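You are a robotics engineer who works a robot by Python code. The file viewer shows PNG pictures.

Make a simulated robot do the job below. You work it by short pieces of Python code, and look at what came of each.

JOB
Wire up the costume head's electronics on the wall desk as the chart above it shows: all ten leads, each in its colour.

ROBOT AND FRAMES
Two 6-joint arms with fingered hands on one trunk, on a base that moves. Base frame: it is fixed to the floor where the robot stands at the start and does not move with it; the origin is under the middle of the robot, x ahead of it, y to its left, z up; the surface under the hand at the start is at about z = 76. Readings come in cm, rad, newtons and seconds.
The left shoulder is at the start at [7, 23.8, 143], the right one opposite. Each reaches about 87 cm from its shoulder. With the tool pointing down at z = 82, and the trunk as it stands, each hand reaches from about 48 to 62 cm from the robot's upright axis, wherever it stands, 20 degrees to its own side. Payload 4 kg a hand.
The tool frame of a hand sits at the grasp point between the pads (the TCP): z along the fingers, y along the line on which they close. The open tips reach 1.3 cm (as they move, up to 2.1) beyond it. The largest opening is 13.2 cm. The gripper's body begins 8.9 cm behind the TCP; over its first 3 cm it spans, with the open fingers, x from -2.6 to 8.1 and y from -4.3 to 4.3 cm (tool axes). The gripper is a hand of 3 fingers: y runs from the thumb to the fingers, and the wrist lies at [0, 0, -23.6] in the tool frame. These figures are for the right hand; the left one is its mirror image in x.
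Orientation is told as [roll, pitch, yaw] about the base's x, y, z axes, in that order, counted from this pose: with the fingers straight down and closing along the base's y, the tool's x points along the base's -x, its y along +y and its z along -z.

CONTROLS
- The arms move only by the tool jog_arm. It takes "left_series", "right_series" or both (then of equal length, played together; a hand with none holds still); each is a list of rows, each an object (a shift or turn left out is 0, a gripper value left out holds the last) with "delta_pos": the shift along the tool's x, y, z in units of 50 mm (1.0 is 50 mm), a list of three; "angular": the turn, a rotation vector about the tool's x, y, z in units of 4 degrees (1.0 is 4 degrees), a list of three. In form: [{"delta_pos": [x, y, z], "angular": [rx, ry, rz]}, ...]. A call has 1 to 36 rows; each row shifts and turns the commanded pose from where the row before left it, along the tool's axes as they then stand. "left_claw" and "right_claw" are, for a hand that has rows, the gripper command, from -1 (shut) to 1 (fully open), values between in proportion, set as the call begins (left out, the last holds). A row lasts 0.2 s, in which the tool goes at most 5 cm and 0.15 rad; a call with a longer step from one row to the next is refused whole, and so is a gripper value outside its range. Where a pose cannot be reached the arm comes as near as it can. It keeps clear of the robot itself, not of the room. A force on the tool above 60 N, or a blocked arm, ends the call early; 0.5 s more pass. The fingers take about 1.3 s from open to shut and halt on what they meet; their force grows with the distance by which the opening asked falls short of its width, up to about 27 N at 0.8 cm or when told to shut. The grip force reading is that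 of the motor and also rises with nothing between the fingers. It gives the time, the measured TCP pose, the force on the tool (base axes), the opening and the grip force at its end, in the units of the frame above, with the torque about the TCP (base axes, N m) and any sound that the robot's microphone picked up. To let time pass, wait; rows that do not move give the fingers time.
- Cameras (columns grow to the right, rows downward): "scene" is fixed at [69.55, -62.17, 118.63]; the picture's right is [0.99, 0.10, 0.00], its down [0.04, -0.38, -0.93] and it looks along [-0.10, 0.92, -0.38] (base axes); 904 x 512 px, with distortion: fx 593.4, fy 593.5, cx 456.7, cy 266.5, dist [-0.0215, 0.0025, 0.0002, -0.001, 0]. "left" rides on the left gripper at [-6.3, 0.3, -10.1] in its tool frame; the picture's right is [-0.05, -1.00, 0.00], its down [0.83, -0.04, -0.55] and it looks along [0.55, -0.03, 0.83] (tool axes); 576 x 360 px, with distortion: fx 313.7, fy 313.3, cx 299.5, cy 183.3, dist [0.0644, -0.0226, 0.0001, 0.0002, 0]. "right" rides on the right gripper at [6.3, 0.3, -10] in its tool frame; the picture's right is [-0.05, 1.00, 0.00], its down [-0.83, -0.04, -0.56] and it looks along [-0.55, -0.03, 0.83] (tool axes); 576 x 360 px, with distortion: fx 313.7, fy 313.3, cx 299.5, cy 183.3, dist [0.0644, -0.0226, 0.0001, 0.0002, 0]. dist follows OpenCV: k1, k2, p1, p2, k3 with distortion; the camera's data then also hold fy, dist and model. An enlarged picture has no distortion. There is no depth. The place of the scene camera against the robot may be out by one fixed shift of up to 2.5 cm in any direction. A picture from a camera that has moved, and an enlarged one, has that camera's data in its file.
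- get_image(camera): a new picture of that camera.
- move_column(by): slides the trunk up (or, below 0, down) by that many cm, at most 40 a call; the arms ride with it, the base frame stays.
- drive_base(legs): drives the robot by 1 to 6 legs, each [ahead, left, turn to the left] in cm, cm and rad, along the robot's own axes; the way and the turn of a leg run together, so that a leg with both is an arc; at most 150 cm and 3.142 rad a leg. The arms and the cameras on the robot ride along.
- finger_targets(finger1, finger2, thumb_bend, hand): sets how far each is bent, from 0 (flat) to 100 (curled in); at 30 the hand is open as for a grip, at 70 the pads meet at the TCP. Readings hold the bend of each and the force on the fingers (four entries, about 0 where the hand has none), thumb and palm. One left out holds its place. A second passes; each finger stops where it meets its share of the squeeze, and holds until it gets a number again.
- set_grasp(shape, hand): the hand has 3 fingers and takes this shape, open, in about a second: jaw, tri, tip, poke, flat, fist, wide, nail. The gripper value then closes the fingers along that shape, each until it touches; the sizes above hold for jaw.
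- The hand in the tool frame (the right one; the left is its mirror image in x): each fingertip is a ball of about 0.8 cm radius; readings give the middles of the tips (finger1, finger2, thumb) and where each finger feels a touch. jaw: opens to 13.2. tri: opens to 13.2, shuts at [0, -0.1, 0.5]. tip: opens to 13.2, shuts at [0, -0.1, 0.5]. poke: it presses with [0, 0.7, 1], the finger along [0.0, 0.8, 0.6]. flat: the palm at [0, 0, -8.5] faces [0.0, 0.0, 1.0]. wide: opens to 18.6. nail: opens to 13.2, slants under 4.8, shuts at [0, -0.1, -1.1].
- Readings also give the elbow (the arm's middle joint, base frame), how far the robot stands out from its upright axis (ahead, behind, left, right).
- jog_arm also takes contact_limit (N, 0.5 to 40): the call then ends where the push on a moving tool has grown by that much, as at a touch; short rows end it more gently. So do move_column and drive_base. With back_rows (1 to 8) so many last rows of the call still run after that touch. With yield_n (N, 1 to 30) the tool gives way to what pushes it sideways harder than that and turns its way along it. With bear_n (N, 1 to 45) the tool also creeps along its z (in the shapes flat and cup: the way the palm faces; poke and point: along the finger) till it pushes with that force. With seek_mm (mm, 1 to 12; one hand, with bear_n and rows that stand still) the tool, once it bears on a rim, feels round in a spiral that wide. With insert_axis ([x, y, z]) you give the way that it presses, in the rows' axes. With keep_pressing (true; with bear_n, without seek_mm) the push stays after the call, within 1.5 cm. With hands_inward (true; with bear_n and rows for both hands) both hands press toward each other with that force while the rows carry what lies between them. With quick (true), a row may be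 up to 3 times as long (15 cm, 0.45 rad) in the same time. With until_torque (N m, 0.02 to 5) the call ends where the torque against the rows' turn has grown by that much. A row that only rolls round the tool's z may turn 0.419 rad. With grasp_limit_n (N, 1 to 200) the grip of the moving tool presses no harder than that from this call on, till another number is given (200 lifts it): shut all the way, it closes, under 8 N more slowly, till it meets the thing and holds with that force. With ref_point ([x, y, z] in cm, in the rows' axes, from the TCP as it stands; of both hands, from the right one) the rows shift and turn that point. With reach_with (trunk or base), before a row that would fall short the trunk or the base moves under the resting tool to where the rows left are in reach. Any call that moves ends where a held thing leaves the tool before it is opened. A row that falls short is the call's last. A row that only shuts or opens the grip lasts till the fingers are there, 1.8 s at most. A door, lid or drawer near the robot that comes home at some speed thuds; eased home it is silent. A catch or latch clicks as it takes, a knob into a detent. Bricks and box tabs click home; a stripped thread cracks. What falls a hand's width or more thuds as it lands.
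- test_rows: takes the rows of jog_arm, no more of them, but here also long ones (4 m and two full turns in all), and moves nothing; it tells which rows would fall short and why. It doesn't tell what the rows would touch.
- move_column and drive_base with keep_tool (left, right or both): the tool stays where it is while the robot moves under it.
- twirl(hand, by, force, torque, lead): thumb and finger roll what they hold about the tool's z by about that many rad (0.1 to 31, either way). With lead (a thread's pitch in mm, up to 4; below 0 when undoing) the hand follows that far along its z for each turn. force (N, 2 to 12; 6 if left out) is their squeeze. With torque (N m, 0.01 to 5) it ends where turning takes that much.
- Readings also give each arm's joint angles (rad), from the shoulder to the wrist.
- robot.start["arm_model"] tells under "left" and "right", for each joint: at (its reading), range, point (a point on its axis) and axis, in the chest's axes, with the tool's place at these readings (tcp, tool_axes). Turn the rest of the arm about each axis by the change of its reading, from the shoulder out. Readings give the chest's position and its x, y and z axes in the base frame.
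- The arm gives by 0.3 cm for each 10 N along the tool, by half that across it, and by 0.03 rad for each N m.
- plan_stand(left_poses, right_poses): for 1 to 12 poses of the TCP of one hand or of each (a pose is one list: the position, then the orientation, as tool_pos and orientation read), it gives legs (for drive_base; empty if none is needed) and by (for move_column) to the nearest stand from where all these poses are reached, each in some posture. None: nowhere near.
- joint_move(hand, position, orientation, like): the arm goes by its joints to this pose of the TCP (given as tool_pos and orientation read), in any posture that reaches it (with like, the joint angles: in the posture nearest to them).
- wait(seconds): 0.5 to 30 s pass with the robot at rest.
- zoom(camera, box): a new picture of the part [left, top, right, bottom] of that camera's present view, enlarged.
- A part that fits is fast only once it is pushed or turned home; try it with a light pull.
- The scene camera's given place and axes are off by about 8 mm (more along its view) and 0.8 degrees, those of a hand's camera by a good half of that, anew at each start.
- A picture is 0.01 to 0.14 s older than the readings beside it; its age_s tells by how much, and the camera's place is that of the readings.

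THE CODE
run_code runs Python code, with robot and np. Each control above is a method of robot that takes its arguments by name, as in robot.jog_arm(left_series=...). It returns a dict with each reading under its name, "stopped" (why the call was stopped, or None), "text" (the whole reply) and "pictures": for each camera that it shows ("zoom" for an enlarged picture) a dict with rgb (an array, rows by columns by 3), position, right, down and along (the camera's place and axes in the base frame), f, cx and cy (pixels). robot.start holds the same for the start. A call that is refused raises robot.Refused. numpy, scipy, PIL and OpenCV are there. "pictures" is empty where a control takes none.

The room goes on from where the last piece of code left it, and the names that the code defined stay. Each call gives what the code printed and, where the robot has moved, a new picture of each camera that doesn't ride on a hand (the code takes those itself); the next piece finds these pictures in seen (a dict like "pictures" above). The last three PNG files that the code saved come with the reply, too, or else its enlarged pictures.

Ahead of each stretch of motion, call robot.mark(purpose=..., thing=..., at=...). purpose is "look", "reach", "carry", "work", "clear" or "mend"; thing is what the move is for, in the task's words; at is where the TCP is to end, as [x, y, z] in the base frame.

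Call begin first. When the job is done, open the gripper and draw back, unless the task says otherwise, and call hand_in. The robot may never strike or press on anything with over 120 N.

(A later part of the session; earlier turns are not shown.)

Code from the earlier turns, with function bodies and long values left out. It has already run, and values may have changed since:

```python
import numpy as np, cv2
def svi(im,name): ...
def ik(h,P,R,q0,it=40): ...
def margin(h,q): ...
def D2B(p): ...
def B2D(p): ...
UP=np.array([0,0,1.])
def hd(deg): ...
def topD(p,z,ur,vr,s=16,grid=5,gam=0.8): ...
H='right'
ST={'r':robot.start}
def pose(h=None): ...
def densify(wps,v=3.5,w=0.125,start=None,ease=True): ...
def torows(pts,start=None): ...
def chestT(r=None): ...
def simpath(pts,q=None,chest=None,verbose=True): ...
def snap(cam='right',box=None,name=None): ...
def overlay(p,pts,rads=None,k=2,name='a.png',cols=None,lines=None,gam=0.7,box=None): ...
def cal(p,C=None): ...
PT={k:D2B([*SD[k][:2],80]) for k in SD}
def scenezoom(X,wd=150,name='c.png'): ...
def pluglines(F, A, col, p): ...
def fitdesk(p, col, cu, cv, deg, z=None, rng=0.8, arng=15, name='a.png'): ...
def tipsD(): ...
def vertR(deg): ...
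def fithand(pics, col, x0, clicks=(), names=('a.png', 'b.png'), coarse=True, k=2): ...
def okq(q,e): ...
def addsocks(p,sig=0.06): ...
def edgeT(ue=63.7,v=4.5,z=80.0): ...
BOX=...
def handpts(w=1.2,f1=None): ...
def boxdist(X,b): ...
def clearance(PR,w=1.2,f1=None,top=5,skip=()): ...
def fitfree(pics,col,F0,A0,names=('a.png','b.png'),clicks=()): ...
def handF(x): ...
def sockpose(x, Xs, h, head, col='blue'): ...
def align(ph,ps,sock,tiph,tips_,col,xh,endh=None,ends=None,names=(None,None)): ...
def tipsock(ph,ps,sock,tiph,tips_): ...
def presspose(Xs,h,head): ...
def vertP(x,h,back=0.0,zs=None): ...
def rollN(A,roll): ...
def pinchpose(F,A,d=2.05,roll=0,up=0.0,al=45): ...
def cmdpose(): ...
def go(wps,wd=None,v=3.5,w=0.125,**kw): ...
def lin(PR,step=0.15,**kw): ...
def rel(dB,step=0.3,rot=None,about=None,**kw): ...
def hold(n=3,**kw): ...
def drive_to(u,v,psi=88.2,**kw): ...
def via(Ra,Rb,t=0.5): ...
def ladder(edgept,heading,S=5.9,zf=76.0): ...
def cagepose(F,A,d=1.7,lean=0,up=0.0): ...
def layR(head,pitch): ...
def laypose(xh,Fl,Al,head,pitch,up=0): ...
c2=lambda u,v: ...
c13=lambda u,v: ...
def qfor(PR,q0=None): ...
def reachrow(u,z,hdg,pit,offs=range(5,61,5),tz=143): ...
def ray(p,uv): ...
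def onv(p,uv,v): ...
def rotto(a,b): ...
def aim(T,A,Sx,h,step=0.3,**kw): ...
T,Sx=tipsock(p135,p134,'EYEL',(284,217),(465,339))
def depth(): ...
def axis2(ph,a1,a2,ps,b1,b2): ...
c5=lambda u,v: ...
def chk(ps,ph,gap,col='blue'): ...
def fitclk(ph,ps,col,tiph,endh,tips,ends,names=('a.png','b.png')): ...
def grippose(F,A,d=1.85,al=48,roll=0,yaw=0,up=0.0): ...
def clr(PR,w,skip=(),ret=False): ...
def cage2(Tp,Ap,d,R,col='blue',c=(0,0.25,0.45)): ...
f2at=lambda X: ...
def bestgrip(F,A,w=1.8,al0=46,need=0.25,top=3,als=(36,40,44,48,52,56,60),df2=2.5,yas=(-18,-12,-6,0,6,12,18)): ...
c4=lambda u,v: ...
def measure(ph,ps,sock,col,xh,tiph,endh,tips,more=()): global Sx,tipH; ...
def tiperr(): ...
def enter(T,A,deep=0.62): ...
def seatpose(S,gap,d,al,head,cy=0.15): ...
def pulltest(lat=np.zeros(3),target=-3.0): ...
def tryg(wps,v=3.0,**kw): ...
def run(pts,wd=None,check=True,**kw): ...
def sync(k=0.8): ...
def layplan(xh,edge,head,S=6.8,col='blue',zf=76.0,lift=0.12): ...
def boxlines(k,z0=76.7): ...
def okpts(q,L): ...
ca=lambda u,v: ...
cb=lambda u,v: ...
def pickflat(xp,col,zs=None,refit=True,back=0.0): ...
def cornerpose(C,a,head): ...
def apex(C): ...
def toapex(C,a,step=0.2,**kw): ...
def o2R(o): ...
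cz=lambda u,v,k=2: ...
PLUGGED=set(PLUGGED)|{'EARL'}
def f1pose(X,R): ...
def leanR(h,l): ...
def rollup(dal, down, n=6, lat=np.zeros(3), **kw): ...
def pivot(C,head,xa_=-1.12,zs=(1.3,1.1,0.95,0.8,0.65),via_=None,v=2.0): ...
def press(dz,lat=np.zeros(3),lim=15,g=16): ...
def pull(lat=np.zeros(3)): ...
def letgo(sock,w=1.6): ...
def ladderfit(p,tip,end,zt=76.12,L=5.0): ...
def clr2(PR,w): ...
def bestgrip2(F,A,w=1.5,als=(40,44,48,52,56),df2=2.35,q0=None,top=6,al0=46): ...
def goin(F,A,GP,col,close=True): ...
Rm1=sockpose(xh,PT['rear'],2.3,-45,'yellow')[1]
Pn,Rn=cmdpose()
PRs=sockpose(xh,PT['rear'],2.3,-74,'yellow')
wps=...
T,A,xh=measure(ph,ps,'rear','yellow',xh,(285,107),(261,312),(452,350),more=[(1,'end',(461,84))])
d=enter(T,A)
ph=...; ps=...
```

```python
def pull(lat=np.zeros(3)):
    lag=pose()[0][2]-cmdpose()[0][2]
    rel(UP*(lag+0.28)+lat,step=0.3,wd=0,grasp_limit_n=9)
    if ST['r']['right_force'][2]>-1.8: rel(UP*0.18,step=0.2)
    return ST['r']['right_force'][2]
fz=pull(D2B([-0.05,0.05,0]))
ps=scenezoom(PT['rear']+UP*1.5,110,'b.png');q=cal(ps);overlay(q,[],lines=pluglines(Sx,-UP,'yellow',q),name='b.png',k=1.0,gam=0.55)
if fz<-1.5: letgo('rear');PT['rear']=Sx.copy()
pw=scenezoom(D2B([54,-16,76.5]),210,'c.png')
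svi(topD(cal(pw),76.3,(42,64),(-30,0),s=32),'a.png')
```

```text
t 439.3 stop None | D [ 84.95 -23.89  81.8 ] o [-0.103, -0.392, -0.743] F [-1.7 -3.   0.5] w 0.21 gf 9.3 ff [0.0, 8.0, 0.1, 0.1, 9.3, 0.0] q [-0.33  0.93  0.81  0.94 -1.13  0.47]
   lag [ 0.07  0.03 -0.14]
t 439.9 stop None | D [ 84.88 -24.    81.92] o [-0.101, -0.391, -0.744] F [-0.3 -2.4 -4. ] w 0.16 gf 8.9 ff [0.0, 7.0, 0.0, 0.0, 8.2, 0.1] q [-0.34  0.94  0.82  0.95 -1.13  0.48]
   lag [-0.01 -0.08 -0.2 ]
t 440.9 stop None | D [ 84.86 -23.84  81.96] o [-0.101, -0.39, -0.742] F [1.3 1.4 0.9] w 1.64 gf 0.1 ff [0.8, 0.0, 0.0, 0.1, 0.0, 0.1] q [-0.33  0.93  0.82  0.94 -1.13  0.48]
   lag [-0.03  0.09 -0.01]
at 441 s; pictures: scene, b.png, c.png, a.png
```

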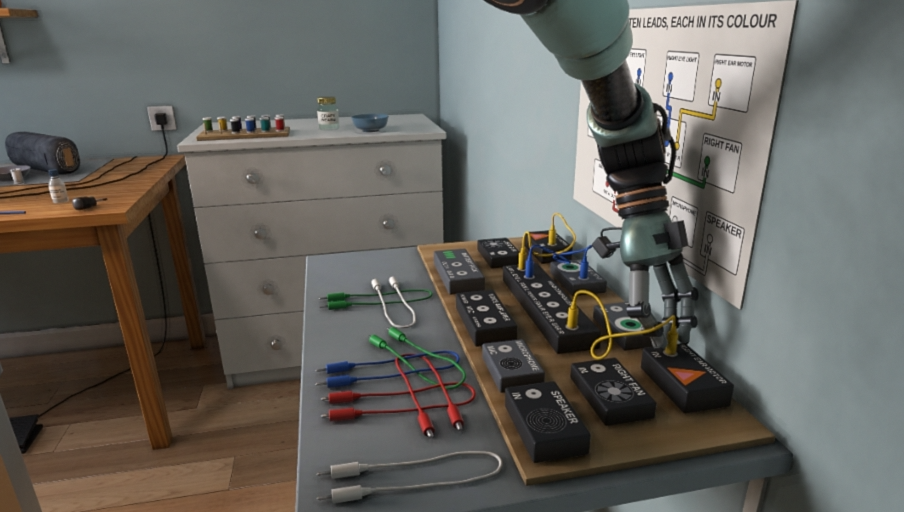

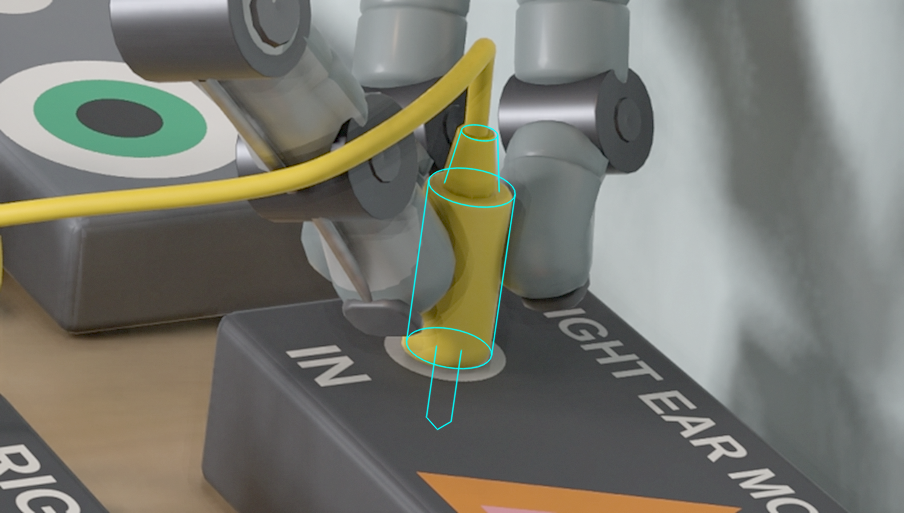

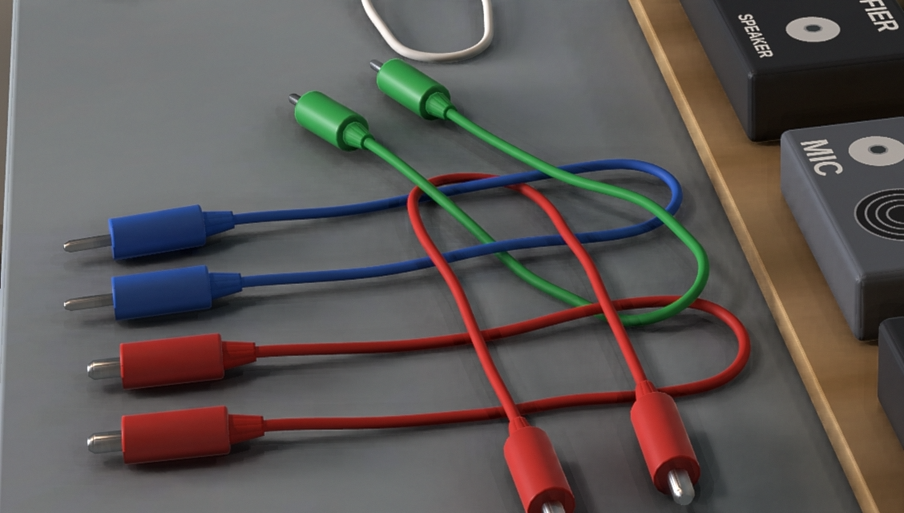

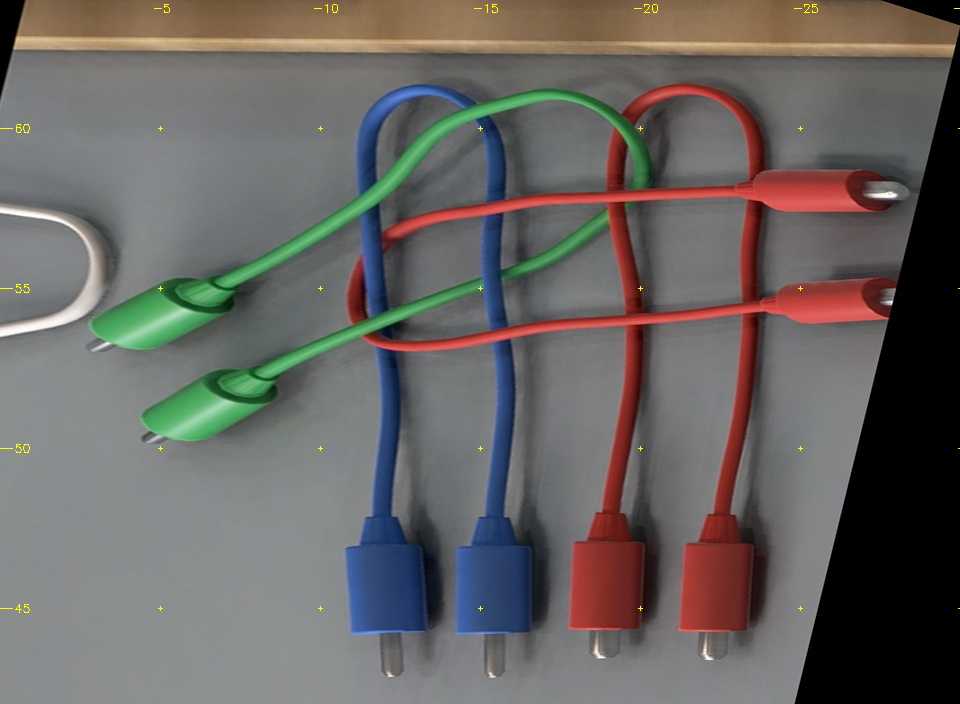

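```python
x42=np.array([-0.12,0.08,0.82,41,8.]);x22=np.array([-0.28,0.15,0.95,22,6.])
P0_=set(PLUGGED);PLUGGED|={'FANR'}
B0=dict(BOX);BOX.clear()
for head in range(-130,131,10):
    a=clr(sockpose(x42,PT['EYER'],0.8,head,'blue'),0.7,ret=True);b=clr(sockpose(x22,PT['EYER'],-0.1,head,'blue'),0.5,ret=True);c=clr(sockpose(x22,PT['EYER'],0.2,head,'blue'),1.5,ret=True)
    R=sockpose(x42,PT['EYER'],0.8,head,'blue')[1];d=B2D(R[:,0])
    print(head,'xhead %.0f'%(np.degrees(np.arctan2(d[1],d[0]))%360),'%.2f %s | %.2f %s | %.2f'%(a[0],a[1],b[0],b[1],c[0]))
BOX.update(B0);PLUGGED=P0_
```

```text
-130 xhead 66 -0.20 ('th_1', 'PFANR') | 0.42 ('th_1', 'PFANR') | 0.75
-120 xhead 76 0.23 ('th_1', 'PFANR') | 0.89 ('th_1', 'PFANR') | 1.22
-110 xhead 86 0.73 ('th_1', 'PFANR') | 0.85 ('f1_0', 'PFANR') | 1.15
-100 xhead 96 0.96 ('cam', 'PEYEL') | 0.59 ('f1_0', 'PFANR') | 0.80
-90 xhead 106 0.61 ('f1_0', 'PFANR') | 0.24 ('f1_0', 'PFANR') | 0.45
-80 xhead 116 0.15 ('f1_0', 'PFANR') | -0.19 ('f1_0', 'PFANR') | 0.02
-70 xhead 126 -0.38 ('f1_0', 'PFANR') | -0.67 ('f1_0', 'PFANR') | -0.46
-60 xhead 136 -0.93 ('f1_0', 'PFANR') | -1.00 ('f1_0', 'PFANR') | -0.95
-50 xhead 146 -1.00 ('f1_0', 'PFANR') | -1.00 ('f1_0', 'PFANR') | -1.00
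-40 xhead 156 -1.00 ('f1_0', 'PFANR') | -0.75 ('f1_0', 'PFANR') | -0.93
-30 xhead 166 -0.73 ('f2_1', 'PFANR') | -0.61 ('f2_1', 'PFANR') | -0.63
-20 xhead 176 -0.80 ('f2_0', 'PFANR') | -0.96 ('f2_1', 'PFANR') | -1.01
-10 xhead 186 -0.63 ('f2_0', 'PFANR') | -0.68 ('f2_1', 'PFANR') | -0.98
0 xhead 196 -0.18 ('f2_0', 'PFANR') | -0.34 ('f2_0', 'PFANR') | -0.48
10 xhead 206 0.16 ('th_0', 'PEARR') | -0.43 ('th_1', 'PEARR') | -0.52
20 xhead 216 -0.20 ('th_0', 'PEARR') | -0.53 ('th_1', 'PEARR') | -0.43
30 xhead 226 -0.42 ('th_1', 'PEARR') | -0.36 ('th_1', 'PEARR') | -0.13
40 xhead 236 -0.41 ('th_1', 'PEARR') | 0.01 ('th_1', 'PEARR') | 0.30
50 xhead 246 -0.18 ('th_1', 'PEARR') | 0.46 ('th_1', 'PEARR') | 0.79
60 xhead 256 0.26 ('th_1', 'PEARR') | 0.93 ('th_1', 'PEARR') | 1.27
70 xhead 266 0.77 ('th_1', 'PEARR') | 0.89 ('f1_0', 'PEARR') | 1.18
80 xhead 276 1.05 ('f1_0', 'PEARR') | 0.62 ('f1_0', 'PEARR') | 0.83
90 xhead 286 0.64 ('f1_0', 'PEARR') | 0.26 ('f1_0', 'PEARR') | 0.48
100 xhead 296 0.16 ('f1_0', 'PEARR') | -0.17 ('f1_0', 'PEARR') | 0.04
110 xhead 306 -0.36 ('f1_0', 'PEARR') | -0.65 ('f1_0', 'PEARR') | -0.45
120 xhead 316 -0.95 ('f1_0', 'PEARR') | -1.00 ('f1_0', 'PEARR') | -0.95
130 xhead 326 -1.00 ('f1_0', 'PEARR') | -1.00 ('f1_0', 'PEARR') | -1.00
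at 441 s; pictures: none, as the robot has not moved
```

```python
pl=snap('left',name='a.png');print('left cam',B2D(pl['position']).round(1),B2D(pl['along']).round(2))
print([l for l in ST['r']['text'].split('\n') if 'stands out' in l or 'behind' in l])
c0,Rc0=chestT()
def qat(PR,dv,q0=np.array([-0.3,0.7,1.4,0.6,-1.2,0.2])):
    q,e=ik(H,Rc0.T@(PR[0]-c0-D2B([0,dv,0])),Rc0.T@PR[1],q0,it=80);return q,e,margin(H,q).min()
tests={'pickG':vertP([54,-5,115],0.72),'micFL':cornerpose(D2B([63.75,-15.6,79.1]),(-1.1,-0.2,0.7),165),'micFLhi':cornerpose(D2B([63.75,-15.6,83]),(-1.1,-0.2,0.7),165),'spkFL':cornerpose(D2B([63.6,-26.2,79.5]),(-1.1,-0.2,0.7),165),'spkFLhi':cornerpose(D2B([63.6,-26.2,84]),(-1.1,-0.2,0.7),165),
'rfan-70':sockpose(x42,PT['rfan'],2.3,-70,'green'),'rfan-70f':sockpose(x22,PT['rfan'],0,-70,'green'),'rfan20':sockpose(x22,PT['rfan'],0,20,'green'),'FANR-70':sockpose(x42,PT['FANR'],0.8,-70,'green'),'FANR0':sockpose(x22,PT['FANR'],0,0,'green'),'EYER-100':sockpose(x42,PT['EYER'],0.8,-100,'green'),'reye':sockpose(x22,PT['reye'],0,-20,'green')}
for k,PR in tests.items():
    print(k.ljust(9),' | '.join('%d: %s'%(-32+dv,('%.2f'%qat(PR,dv)[2] if qat(PR,dv)[1]<0.05 else 'X   ')) for dv in (0,-4,-8,-12,-16,-20)))
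```

```text
left cam [-20.5  10.9 118.8] [ 0.01 -0.56 -0.83]
['stands out: [44.3, 26.0, 56.6, 76.9]']
pickG     -32: 0.80 | -36: 0.77 | -40: 0.75 | -44: 0.74 | -48: 0.71 | -52: 0.68
micFL     -32: 0.43 | -36: 0.57 | -40: 0.71 | -44: 0.85 | -48: 0.79 | -52: 0.76
micFLhi   -32: 0.28 | -36: 0.45 | -40: 0.62 | -44: 0.78 | -48: 0.72 | -52: 0.67
spkFL     -32: 0.08 | -36: 0.20 | -40: 0.32 | -44: 0.46 | -48: 0.61 | -52: 0.75
spkFLhi   -32: X    | -36: X    | -40: 0.11 | -44: 0.30 | -48: 0.48 | -52: 0.65
rfan-70   -32: 0.44 | -36: 0.39 | -40: 0.36 | -44: 0.37 | -48: 0.42 | -52: X   
rfan-70f  -32: 0.52 | -36: 0.66 | -40: 0.69 | -44: 0.63 | -48: 0.59 | -52: 0.60
rfan20    -32: 0.07 | -36: 0.18 | -40: 0.30 | -44: 0.43 | -48: 0.57 | -52: 0.72
FANR-70   -32: 0.33 | -36: X    | -40: X    | -44: X    | -48: X    | -52: X   
FANR0     -32: 0.70 | -36: 0.85 | -40: 0.90 | -44: 0.89 | -48: 0.90 | -52: 0.67
EYER-100  -32: X    | -36: X    | -40: X    | -44: X    | -48: X    | -52: X   
reye      -32: 0.92 | -36: 0.86 | -40: 0.70 | -44: 0.41 | -48: X    | -52: X
at 441 s; pictures: a.png
```

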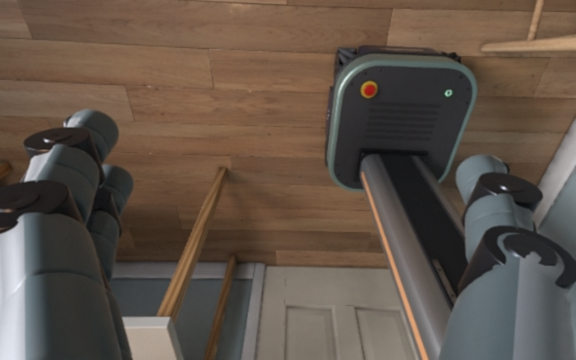

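```python
xa=fitdesk(pw,'green',54.2,-5.6,118,rng=1.0,arng=15,name=None)
Pn,Rn=cmdpose();hov=vertP(xa,5.0)
robot.mark(purpose='reach',thing='green lead',at=vertP(xa,0.72)[0].round(1).tolist())
wps=[(Pn-Rn[:,2]*2.5+UP*0.3+D2B([-0.1,0,0]),Rn),(Pn-Rn[:,2]*7+UP*0.5,Rn),(D2B([76,-15,92]),leanR(125,28)),(D2B([62,-8,89]),leanR(120,12)),hov]
pts=densify(wps,4,0.125,start=cmdpose());simpath(pts);print(robot.test_rows(right_series=torows(pts,cmdpose()))['text'][:100])
r=tryg(wps,v=4.0,wd=1.5)
ph=snap('right');x=fitdesk(ph,'green',xa[0],xa[1],xa[2],rng=0.75,arng=8)
ps=scenezoom(D2B([65,-17,79]),120,'b.png');overlay(cal(ps),[],lines=boxlines('mic',76.95)+boxlines('amp',76.95),name='b.png',k=1.3);overlay(cal(ph),[],lines=boxlines('mic',76.95)+boxlines('amp',76.95),name='c.png');
```

```text
plug centre [ 54.18  -5.73 116.94] score 0.57
sim n 13 err 0.01 marg [0.4  0.96 0.69 1.67 0.56 1.76] maxdq 0.18 min|q5| 1.15 qend [-0.44  0.56  1.72  0.53 -1.26  1.16]
every row is in reach
right fingertips at the last pose, as now bent (base frame): [[53.6, 13.4, 80.
sim n 13 err 0.01 marg [0.4  0.96 0.69 1.67 0.56 1.76] maxdq 0.18 min|q5| 1.15 qend [-0.44  0.56  1.72  0.53 -1.26  1.16]
min clr (np.float64(2.5562612155947817), ('f2_1', 'wall'))
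t 444.0 stop None | D [54.16 -5.64 81.4 ] o [0.0, -0.004, -0.787] F [-0.3  0.1 -0.6] w 1.51 gf 0.0 ff [0.0, 0.0, 0.0, 0.1, 0.1, 0.1] q [-0.44  0.57  1.72  0.54 -1.26  1.16]
   lag [-0.05  0.08 -0.07]
plug centre [ 54.13  -5.9  113.48] score 0.52
at 444 s; pictures: scene, a.png, b.png, c.png
```

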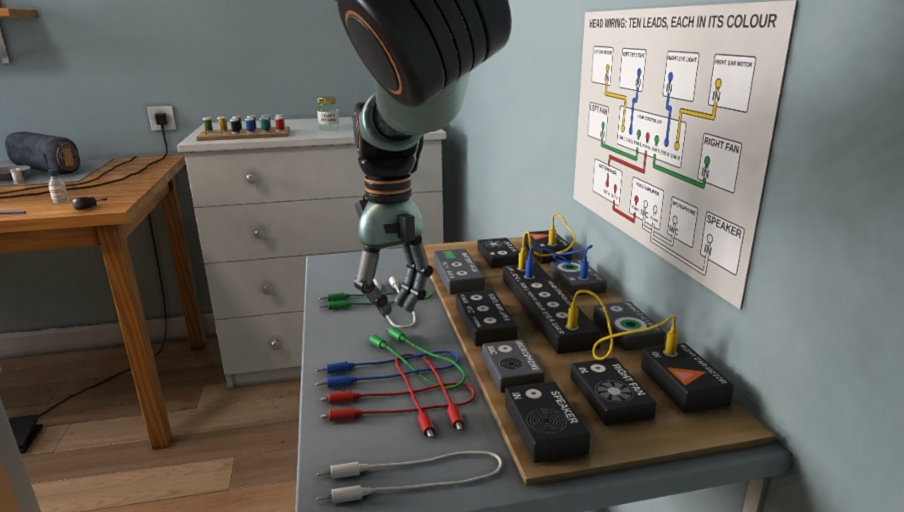

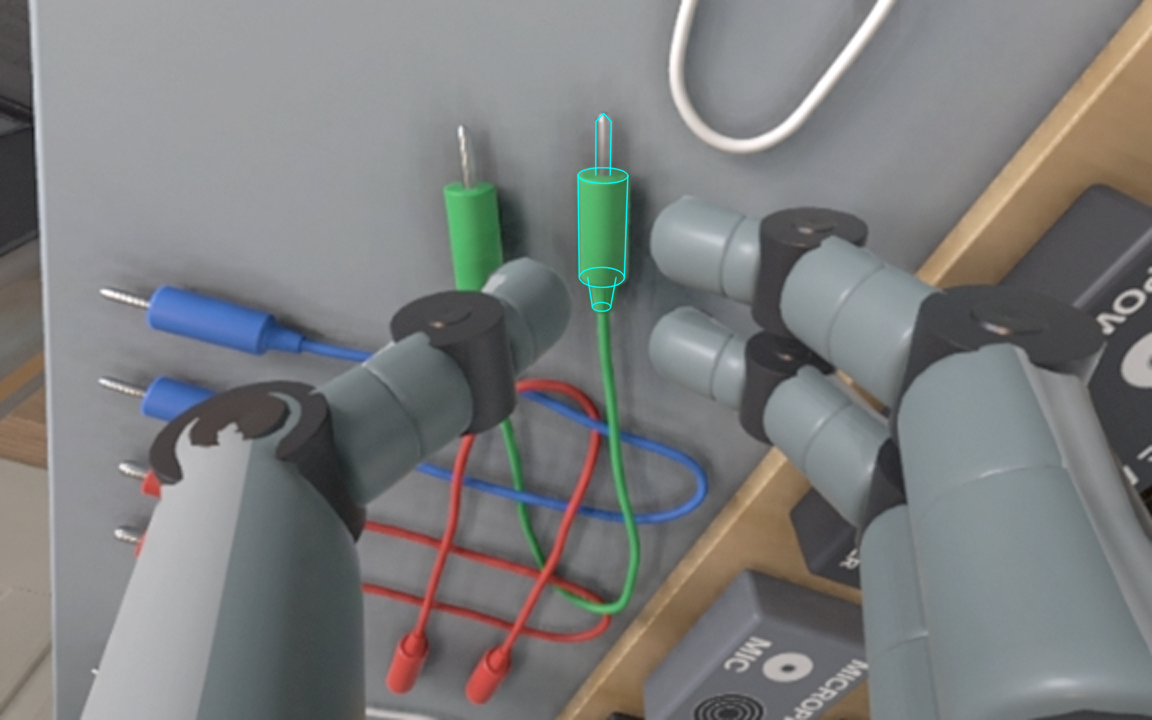

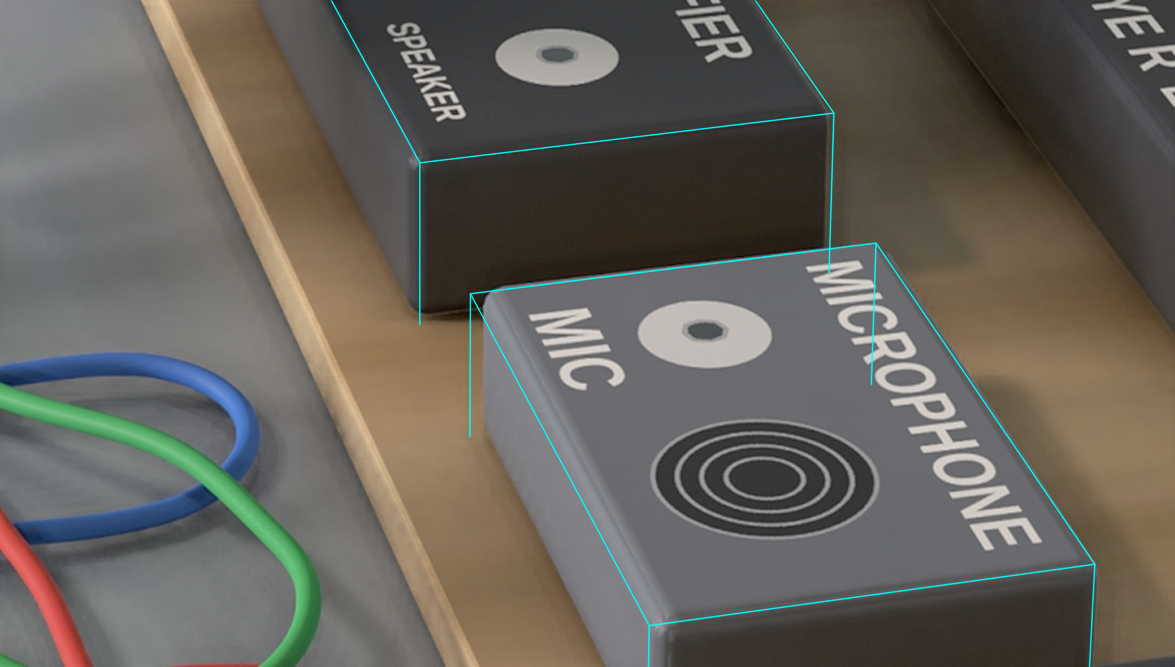

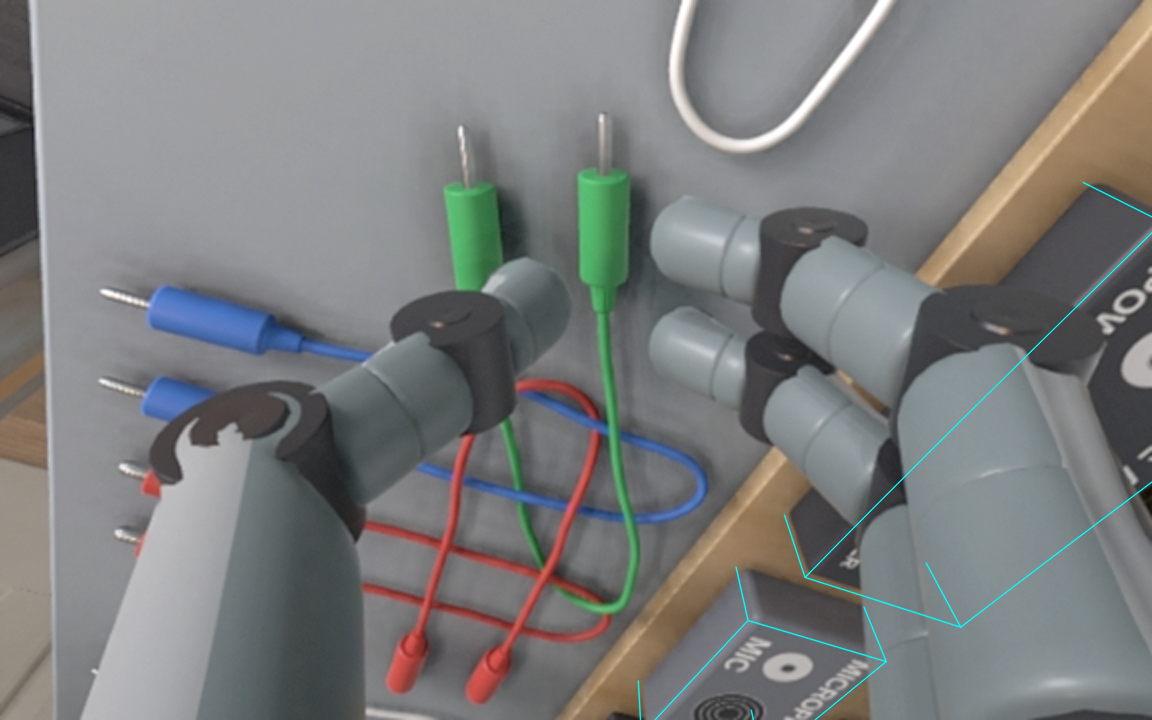

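```python
BOX['mic']=(63.92,69.3,-23.7,-15.55,79.1);Cm=D2B([63.92,-15.55,79.1])
x[2]=115
pickflat(x,'green',back=-0.05)
robot.mark(purpose='carry',thing='green lead plug',at=cornerpose(Cm,(-1.05,-0.2,1.7),160)[0].round(1).tolist())
Pn,Rn=pose();PRh=cornerpose(Cm,(-1.05,-0.2,3.5),158)
r=tryg([(Pn+UP*1.5,Rn),(D2B([56.5,-8.5,83.0]),vertR(125)),(D2B([61,-13.5,84]),vertR(150)),PRh],v=2.2)
print(ST['r']['right_fingertips'],ST['r'].get('right_touch'))
ph=snap('right');ps=scenezoom(D2B([61,-16,80]),170,'b.png')
xh=fithand([ph,ps],'green',np.array([-0.05,-0.1,0.8,88,0]))
```

```text
t 445.1 stop None | D [54.04 -5.87 78.67] o [-0.001, -0.001, -0.821] F [ 1.  -0.3  0. ] w 1.51 gf 0.1 ff [0.1, 0.1, 0.0, 0.1, 0.0, 0.0] q [-0.41  0.51  1.63  0.5  -1.21  1.14]
   lag [-0.09 -0.02 -0.1 ]
plug centre [ 54.13  -5.95 113.84] score 0.51
t 446.8 stop stopped in row 5 (right hand): the force on the tool changed by as much as was asked; the commanded pose now lies on the row's line, as far along as the tool got | D [54.17 -5.73 77.39] o [0.002, 0.002, -0.843] F [-0.4  0.   0. ] w 1.61 gf 0.0 ff [0.0, 0.0, 0.2, 0.0, 0.0, 0.0] q [-0.4   0.48  1.57  0.48 -1.18  1.13]
plug in tool [-0.19 -0.12  0.79]
t 447.5 stop None | D [54.2  -5.72 77.37] o [0.004, 0.002, -0.841] F [ 0.5 -0.1  4.1] w 1.65 gf 0.1 ff [0.7, 1.5, 0.0, 0.1, 2.0, 0.0] q [-0.39  0.48  1.57  0.48 -1.17  1.13]
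t 448.2 stop None | D [54.26 -5.74 77.45] o [0.005, 0.004, -0.84] F [0.4 0.1 4.4] w 0.98 gf 4.4 ff [0.9, 1.7, 0.0, 0.0, 4.6, 0.0] q [-0.39  0.48  1.57  0.48 -1.17  1.13]
[[1.21, 1.05, 0.53], [-1.2, 1.1, 0.49], [-0.06, -1.49, 0.44]] [[1.12, 0.5, 0.78], [-1.19, 0.67, 1.1], [-0.12, -1.37, 1.15]]
sim n 10 err 0.00 marg [0.33 0.9  0.71 1.99 0.78 1.86] maxdq 0.13 min|q5| 0.84 qend [-0.81  0.98  1.71  0.87 -0.84  0.52]
min clr (np.float64(2.4256182166398723), ('f2nail', 'amp'))
t 450.7 stop None | D [ 62.94 -15.15  82.41] o [-0.002, 0.001, -0.069] F [-0.5  0.3  0. ] w 1.1 gf 5.4 ff [1.6, 1.8, 0.0, 0.0, 3.3, 0.1] q [-0.83  0.99  1.72  0.88 -0.83  0.52]
   lag [-0.08 -0.18 -0.19]
[[1.2, 1.28, 0.54], [-1.19, 1.23, 0.55], [0.01, -1.4, 0.26]] [[1.19, 0.49, 0.69], [-1.08, 0.55, 0.67], [0.02, -0.65, 0.6]]
in hand [-0.07 -0.11  0.61 88.35  0.02] score [np.float64(0.47), np.float64(0.3)] click 0.0
   tip s 1.27 dist 1.39 [ 0.    1.39 -0.1 ]
   tip s -1.12 dist 1.34 [ 0.    1.34 -0.03]
   tip s 0.07 dist 1.34 [ 0.01 -1.29 -0.35]
at 451 s; pictures: scene, z.png, a.png, b.png
```

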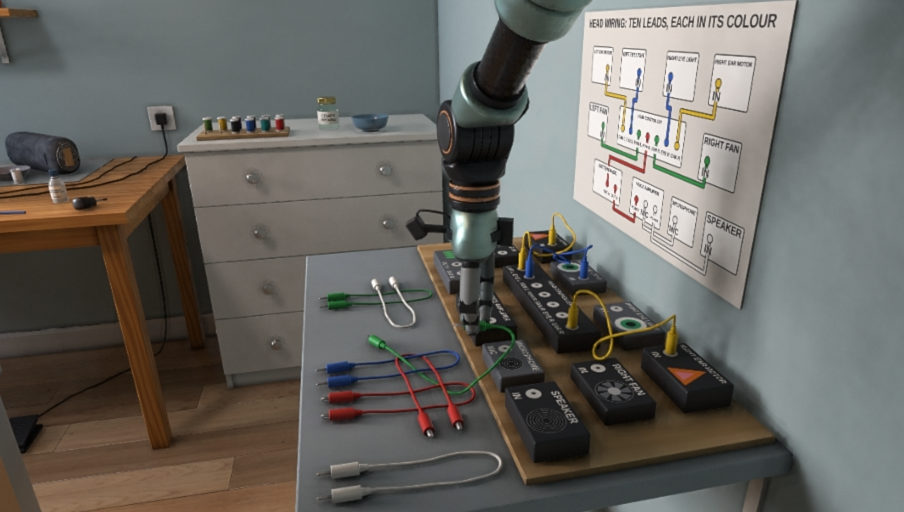

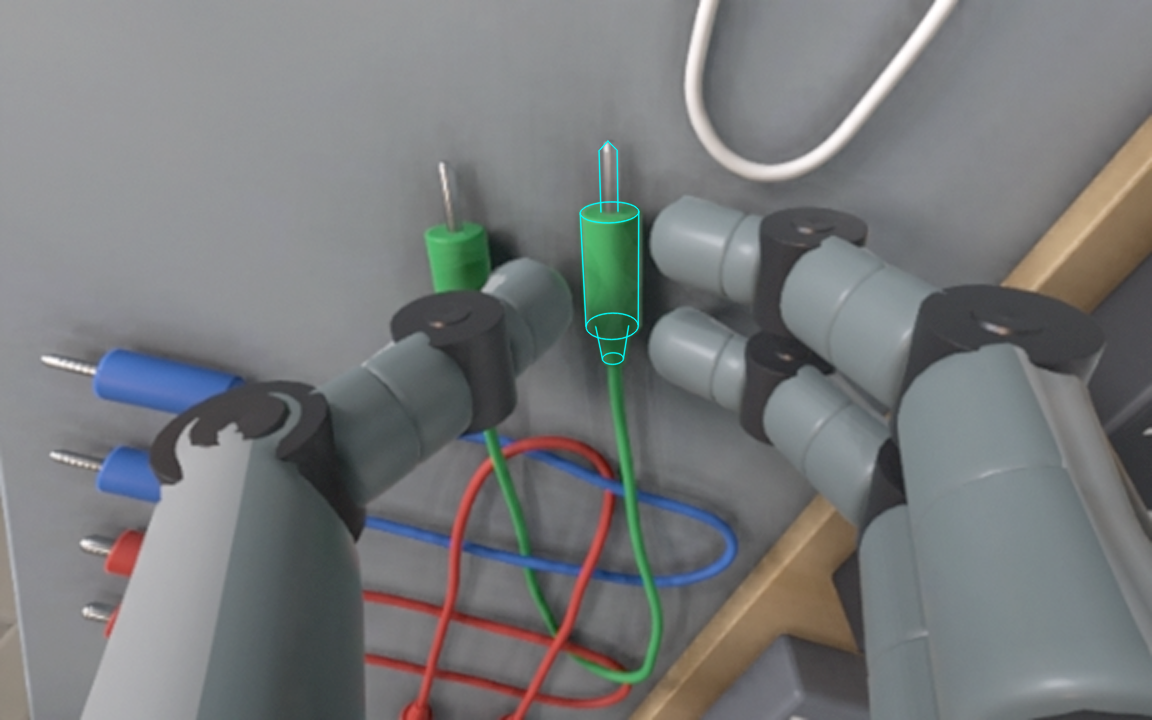

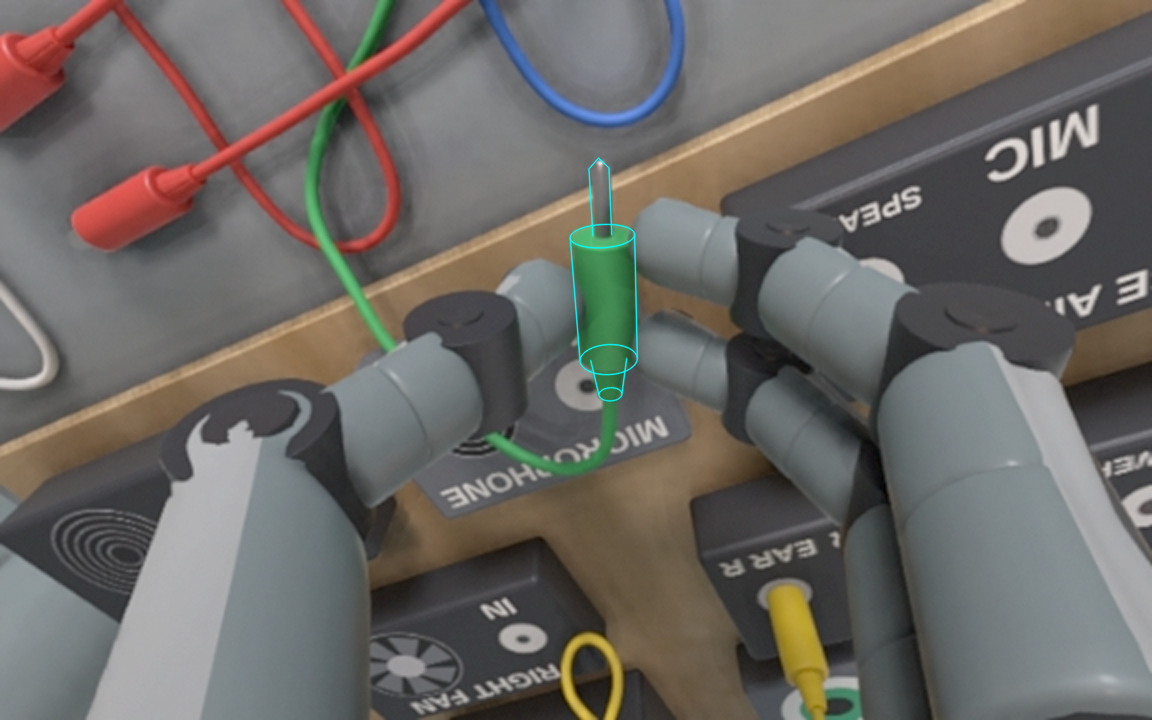

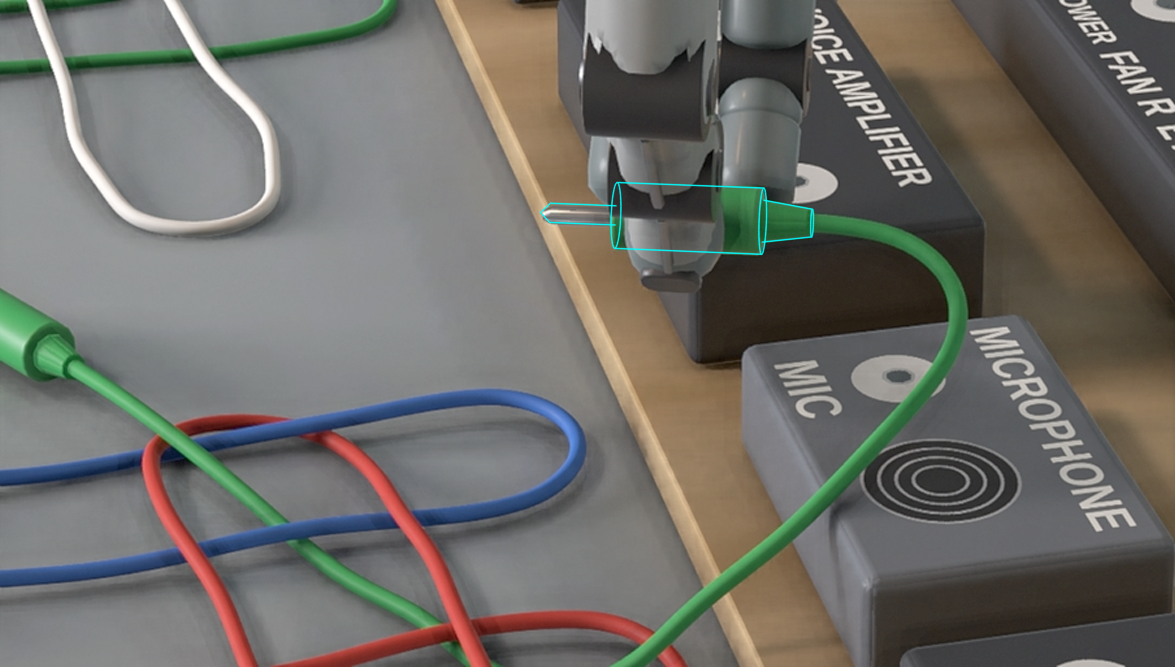

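```python
pivot(Cm,160,xa_=-1.05,zs=(1.3,1.1,0.9,0.7,0.55,0.4),via_=[],v=1.0)
ph=snap('right');ps=scenezoom(Cm,120,'b.png')
x2=fithand([ph,ps],'green',np.r_[xh[:2],0.55,52,xh[4]])
```

```text
sim n 2 err 0.00 marg [0.37 1.3  0.83 2.01 1.14 2.54] maxdq 0.06 min|q5| 0.86 qend [-0.76  0.89  1.65  0.84 -0.87  0.41]
t 451.4 stop None | D [ 62.8  -14.99  80.67] o [-0.006, 0.005, -0.039] F [ 0.6 -0.2  0.1] w 1.1 gf 4.9 ff [1.6, 1.7, 0.0, 0.0, 3.2, 0.0] q [-0.76  0.89  1.65  0.85 -0.87  0.4 ]
   lag [-0.2   0.01 -0.13]
apex [-1.25 -0.13  1.56] [[1.2, 1.28, 0.54], [-1.19, 1.23, 0.55], [0.01, -1.4, 0.26]]
t 453.3 stop None | D [ 63.16 -14.97  79.56] o [-0.001, -0.001, -0.036] F [-0.3  0.2  1. ] w 0.89 gf 5.1 ff [0.7, 1.4, 0.0, 0.0, 2.9, 0.1] q [-0.72  0.85  1.61  0.83 -0.87  0.36]
   lag [0.11 0.03 0.02]
apex [-0.91 -0.28  0.46] [[1.19, 0.89, 0.39], [-1.17, 1.05, 0.49], [0.05, -1.27, 0.23]] [[0.69, 0.73, 1.33], [-0.8, 0.44, 0.25], [-0.25, -0.54, 0.32]]
in hand [ 0.1   0.14  0.41 62.32  7.38] score [np.float64(0.38), np.float64(0.05)] click 0.0
   tip s 1.04 dist 0.81 [ 0.17  0.62 -0.5 ]
   tip s -0.97 dist 1.23 [-0.43  1.03  0.52]
   tip s -0.31 dist 1.39 [ 0.22 -1.37 -0.04]
at 453 s; pictures: scene, a.png, b.png
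```

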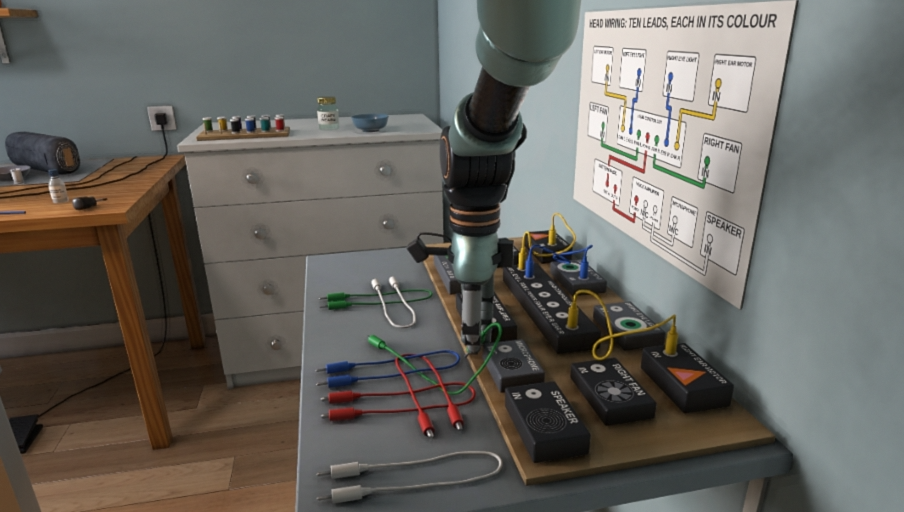

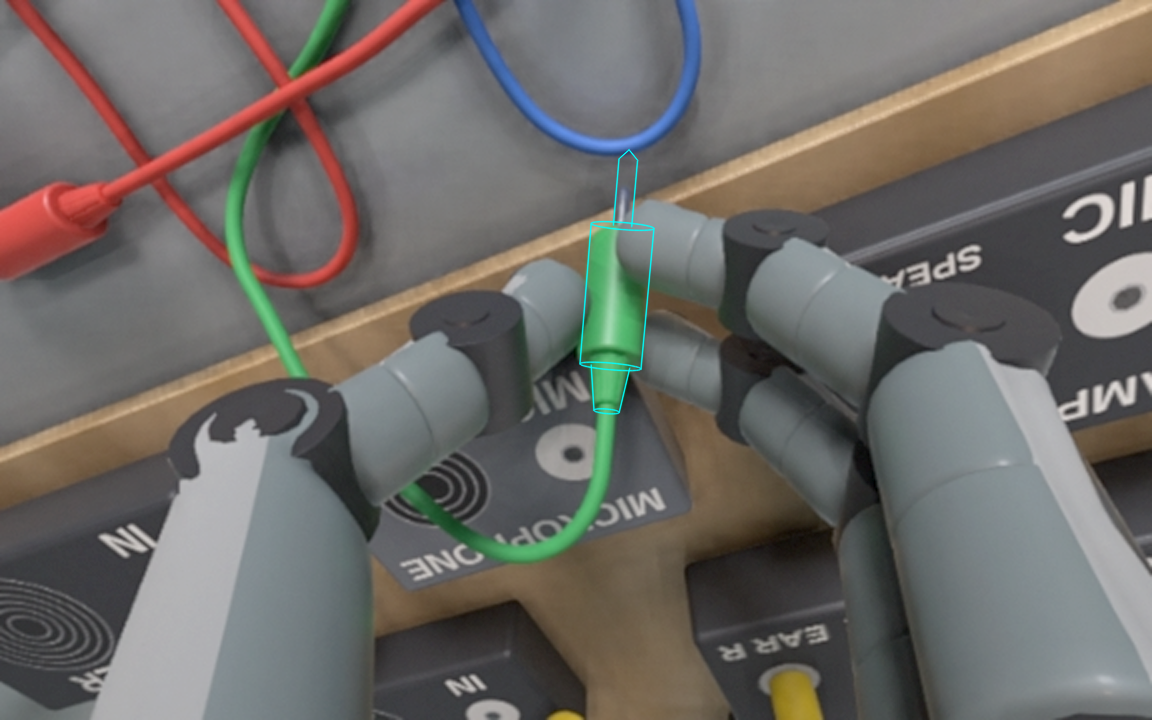

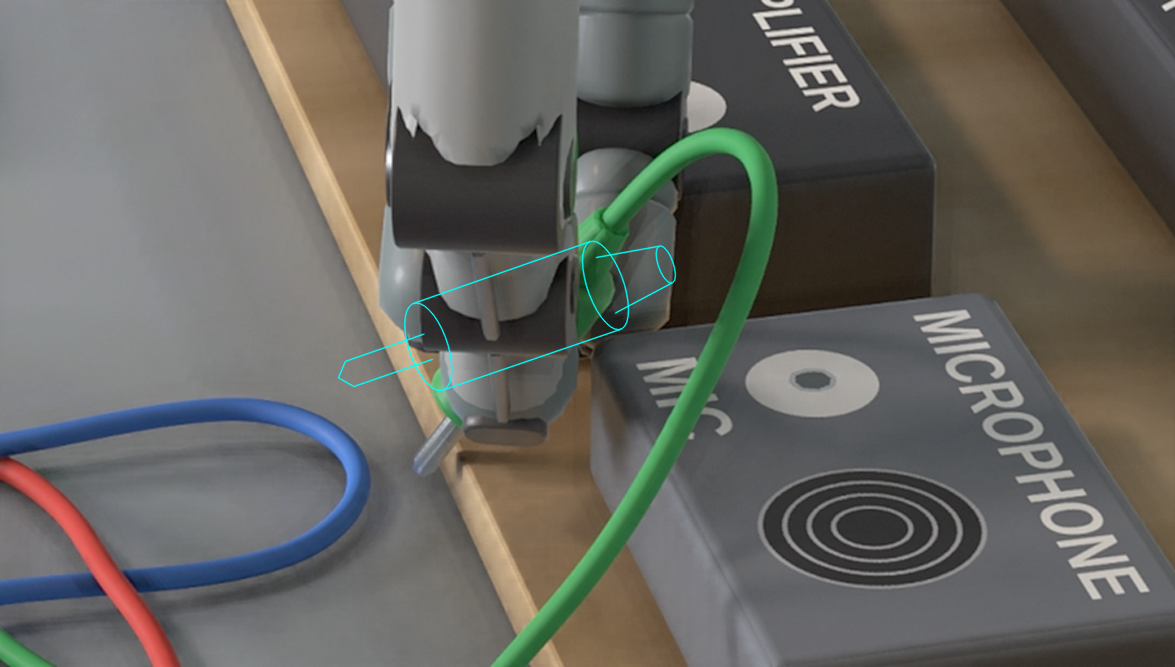

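```python
xh=fithand([ph,ps],'green',np.array([-0.15,0.15,0.8,35,7]),clicks=[(0,'tip',c2(624,186)),(1,'tip',c13(419,473)),(0,'end',c2(605,408)),(1,'end',c13(612,222))],names=(None,None),coarse=False)
PRs=sockpose(xh,PT['rfan'],2.3,-60,'green');print(B2D(PRs[0]),qfor(PRs))
robot.mark(purpose='carry',thing='green lead plug to the right fan',at=PRs[0].round(1).tolist())
Pn,Rn=cmdpose()
wps=[(Pn+UP*2.2+hd(160)*0.3,Rn),(D2B([64.5,-17.5,84.0]),via(Rn,PRs[1],0.5)),(D2B([71,-24,85]),PRs[1]),(PRs[0]+UP*1.2,PRs[1])]
r=tryg(wps,v=1.8)
print(ST['r']['right_fingertips'],ST['r'].get('right_touch'))
ph=snap('right',name='a.png');pw=scenezoom(D2B([62,-18,79]),290,'c.png')
```

```text
in hand [-0.03  0.1   0.66 32.03  6.31] score [np.float64(0.38), np.float64(0.12)] click 0.113
   tip s 0.50 dist 1.39 [ 0.96  0.74 -0.7 ]
   tip s -0.64 dist 1.35 [-0.8   1.02  0.37]
   tip s -0.47 dist 1.36 [ 0.33 -1.32 -0.04]
[ 75.42323008 -24.14323636  83.30254475] (array([-0.60638283,  0.89499767,  1.40627888,  0.62244787, -1.3344669 ,
        0.821528  ]), np.float64(0.00046105366961903004), np.float64(0.5455371724471008))
sim n 14 err 0.01 marg [0.37 1.28 0.75 2.03 0.61 2.04] maxdq 0.14 min|q5| 0.88 qend [-0.65  0.94  1.46  0.67 -1.33  0.86]
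min clr (np.float64(2.2314656908460675), ('f1_0', 'amp'))
t 456.4 stop None | D [ 75.49 -24.25  84.5 ] o [-0.134, -0.554, -0.488] F [ 0.2 -0.2  0.2] w 0.89 gf 4.7 ff [0.5, 1.9, 0.0, 0.1, 2.3, 0.0] q [-0.66  0.95  1.46  0.68 -1.33  0.86]
   lag [ 0.07 -0.11 -0.  ]
[[1.19, 0.89, 0.39], [-1.17, 1.05, 0.49], [0.05, -1.27, 0.23]] [[0.75, 0.64, 1.27], [-0.78, 0.48, 0.28], [-0.21, -0.45, 0.48]]
at 457 s; pictures: scene, a.png, c.png
```

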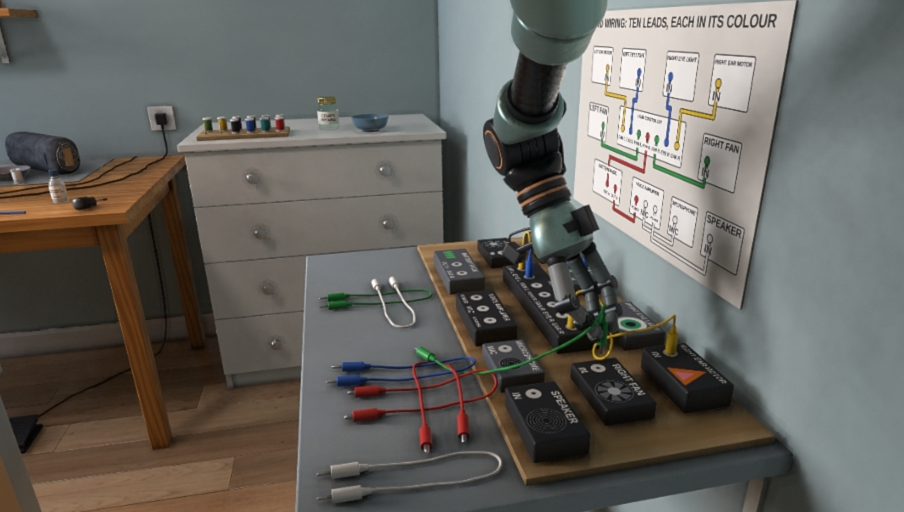

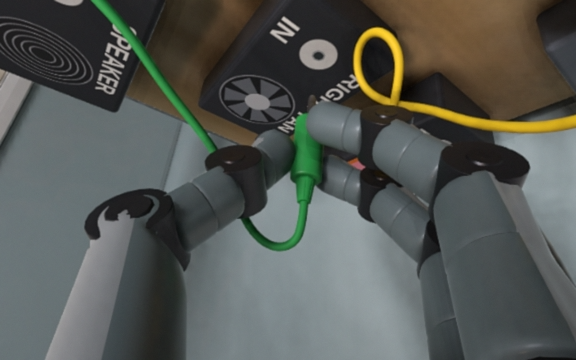

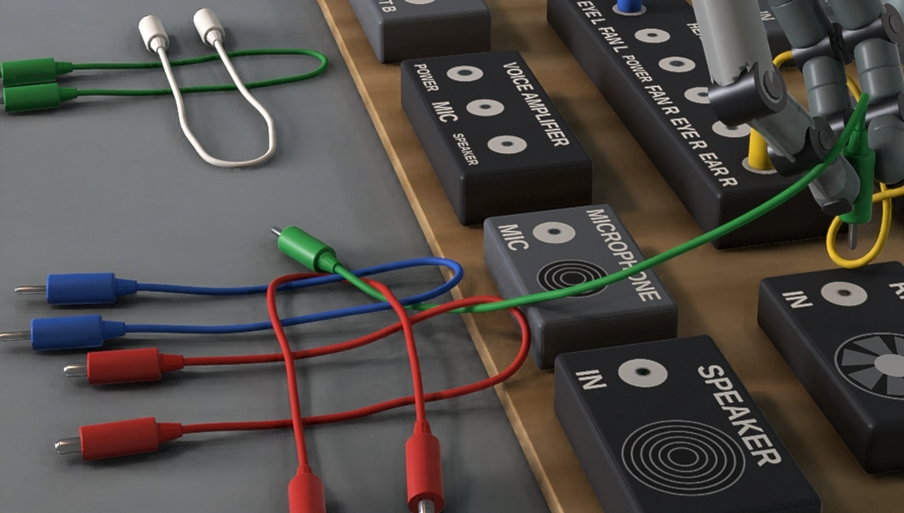

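```python
robot.mark(purpose='work',thing='green lead: draw it out of the tangle',at=D2B([83,-29,90.5]).round(1).tolist())
Rp=sockpose(xh,PT['rfan'],2.3,-50,'green')[1]
r=tryg([(D2B([78.5,-27,87.5]),Rp),(D2B([81,-28.5,89.3]),Rp)],v=1.2)
print(ST['r']['right_fingertips'],ST['r'].get('right_touch'))
pw=scenezoom(D2B([58,-18,79]),220,'c.png')
```

```text
sim n 9 err 3.23 marg [0.   1.14 0.94 1.9  0.7  1.96] maxdq 0.09 min|q5| 0.88 qend [-1.15  1.43  1.56  0.96 -0.88  1.02]
min clr (np.float64(4.841555609093283), ('f1_0', 'Prear'))
Traceback (most recent call last):
  File "code239", line 3, in <module>
    r=tryg([(D2B([78.5,-27,87.5]),Rp),(D2B([81,-28.5,89.3]),Rp)],v=1.2)
  File "code147", line 5, in tryg
    if e>0.2 or dq>0.5 or mm.min()<0.02: raise RuntimeError('path')
                                         ^^^^^^^^^^^^^^^^^^^^^^^^^^
RuntimeError: path
at 457 s; pictures: none, as the robot has not moved
```

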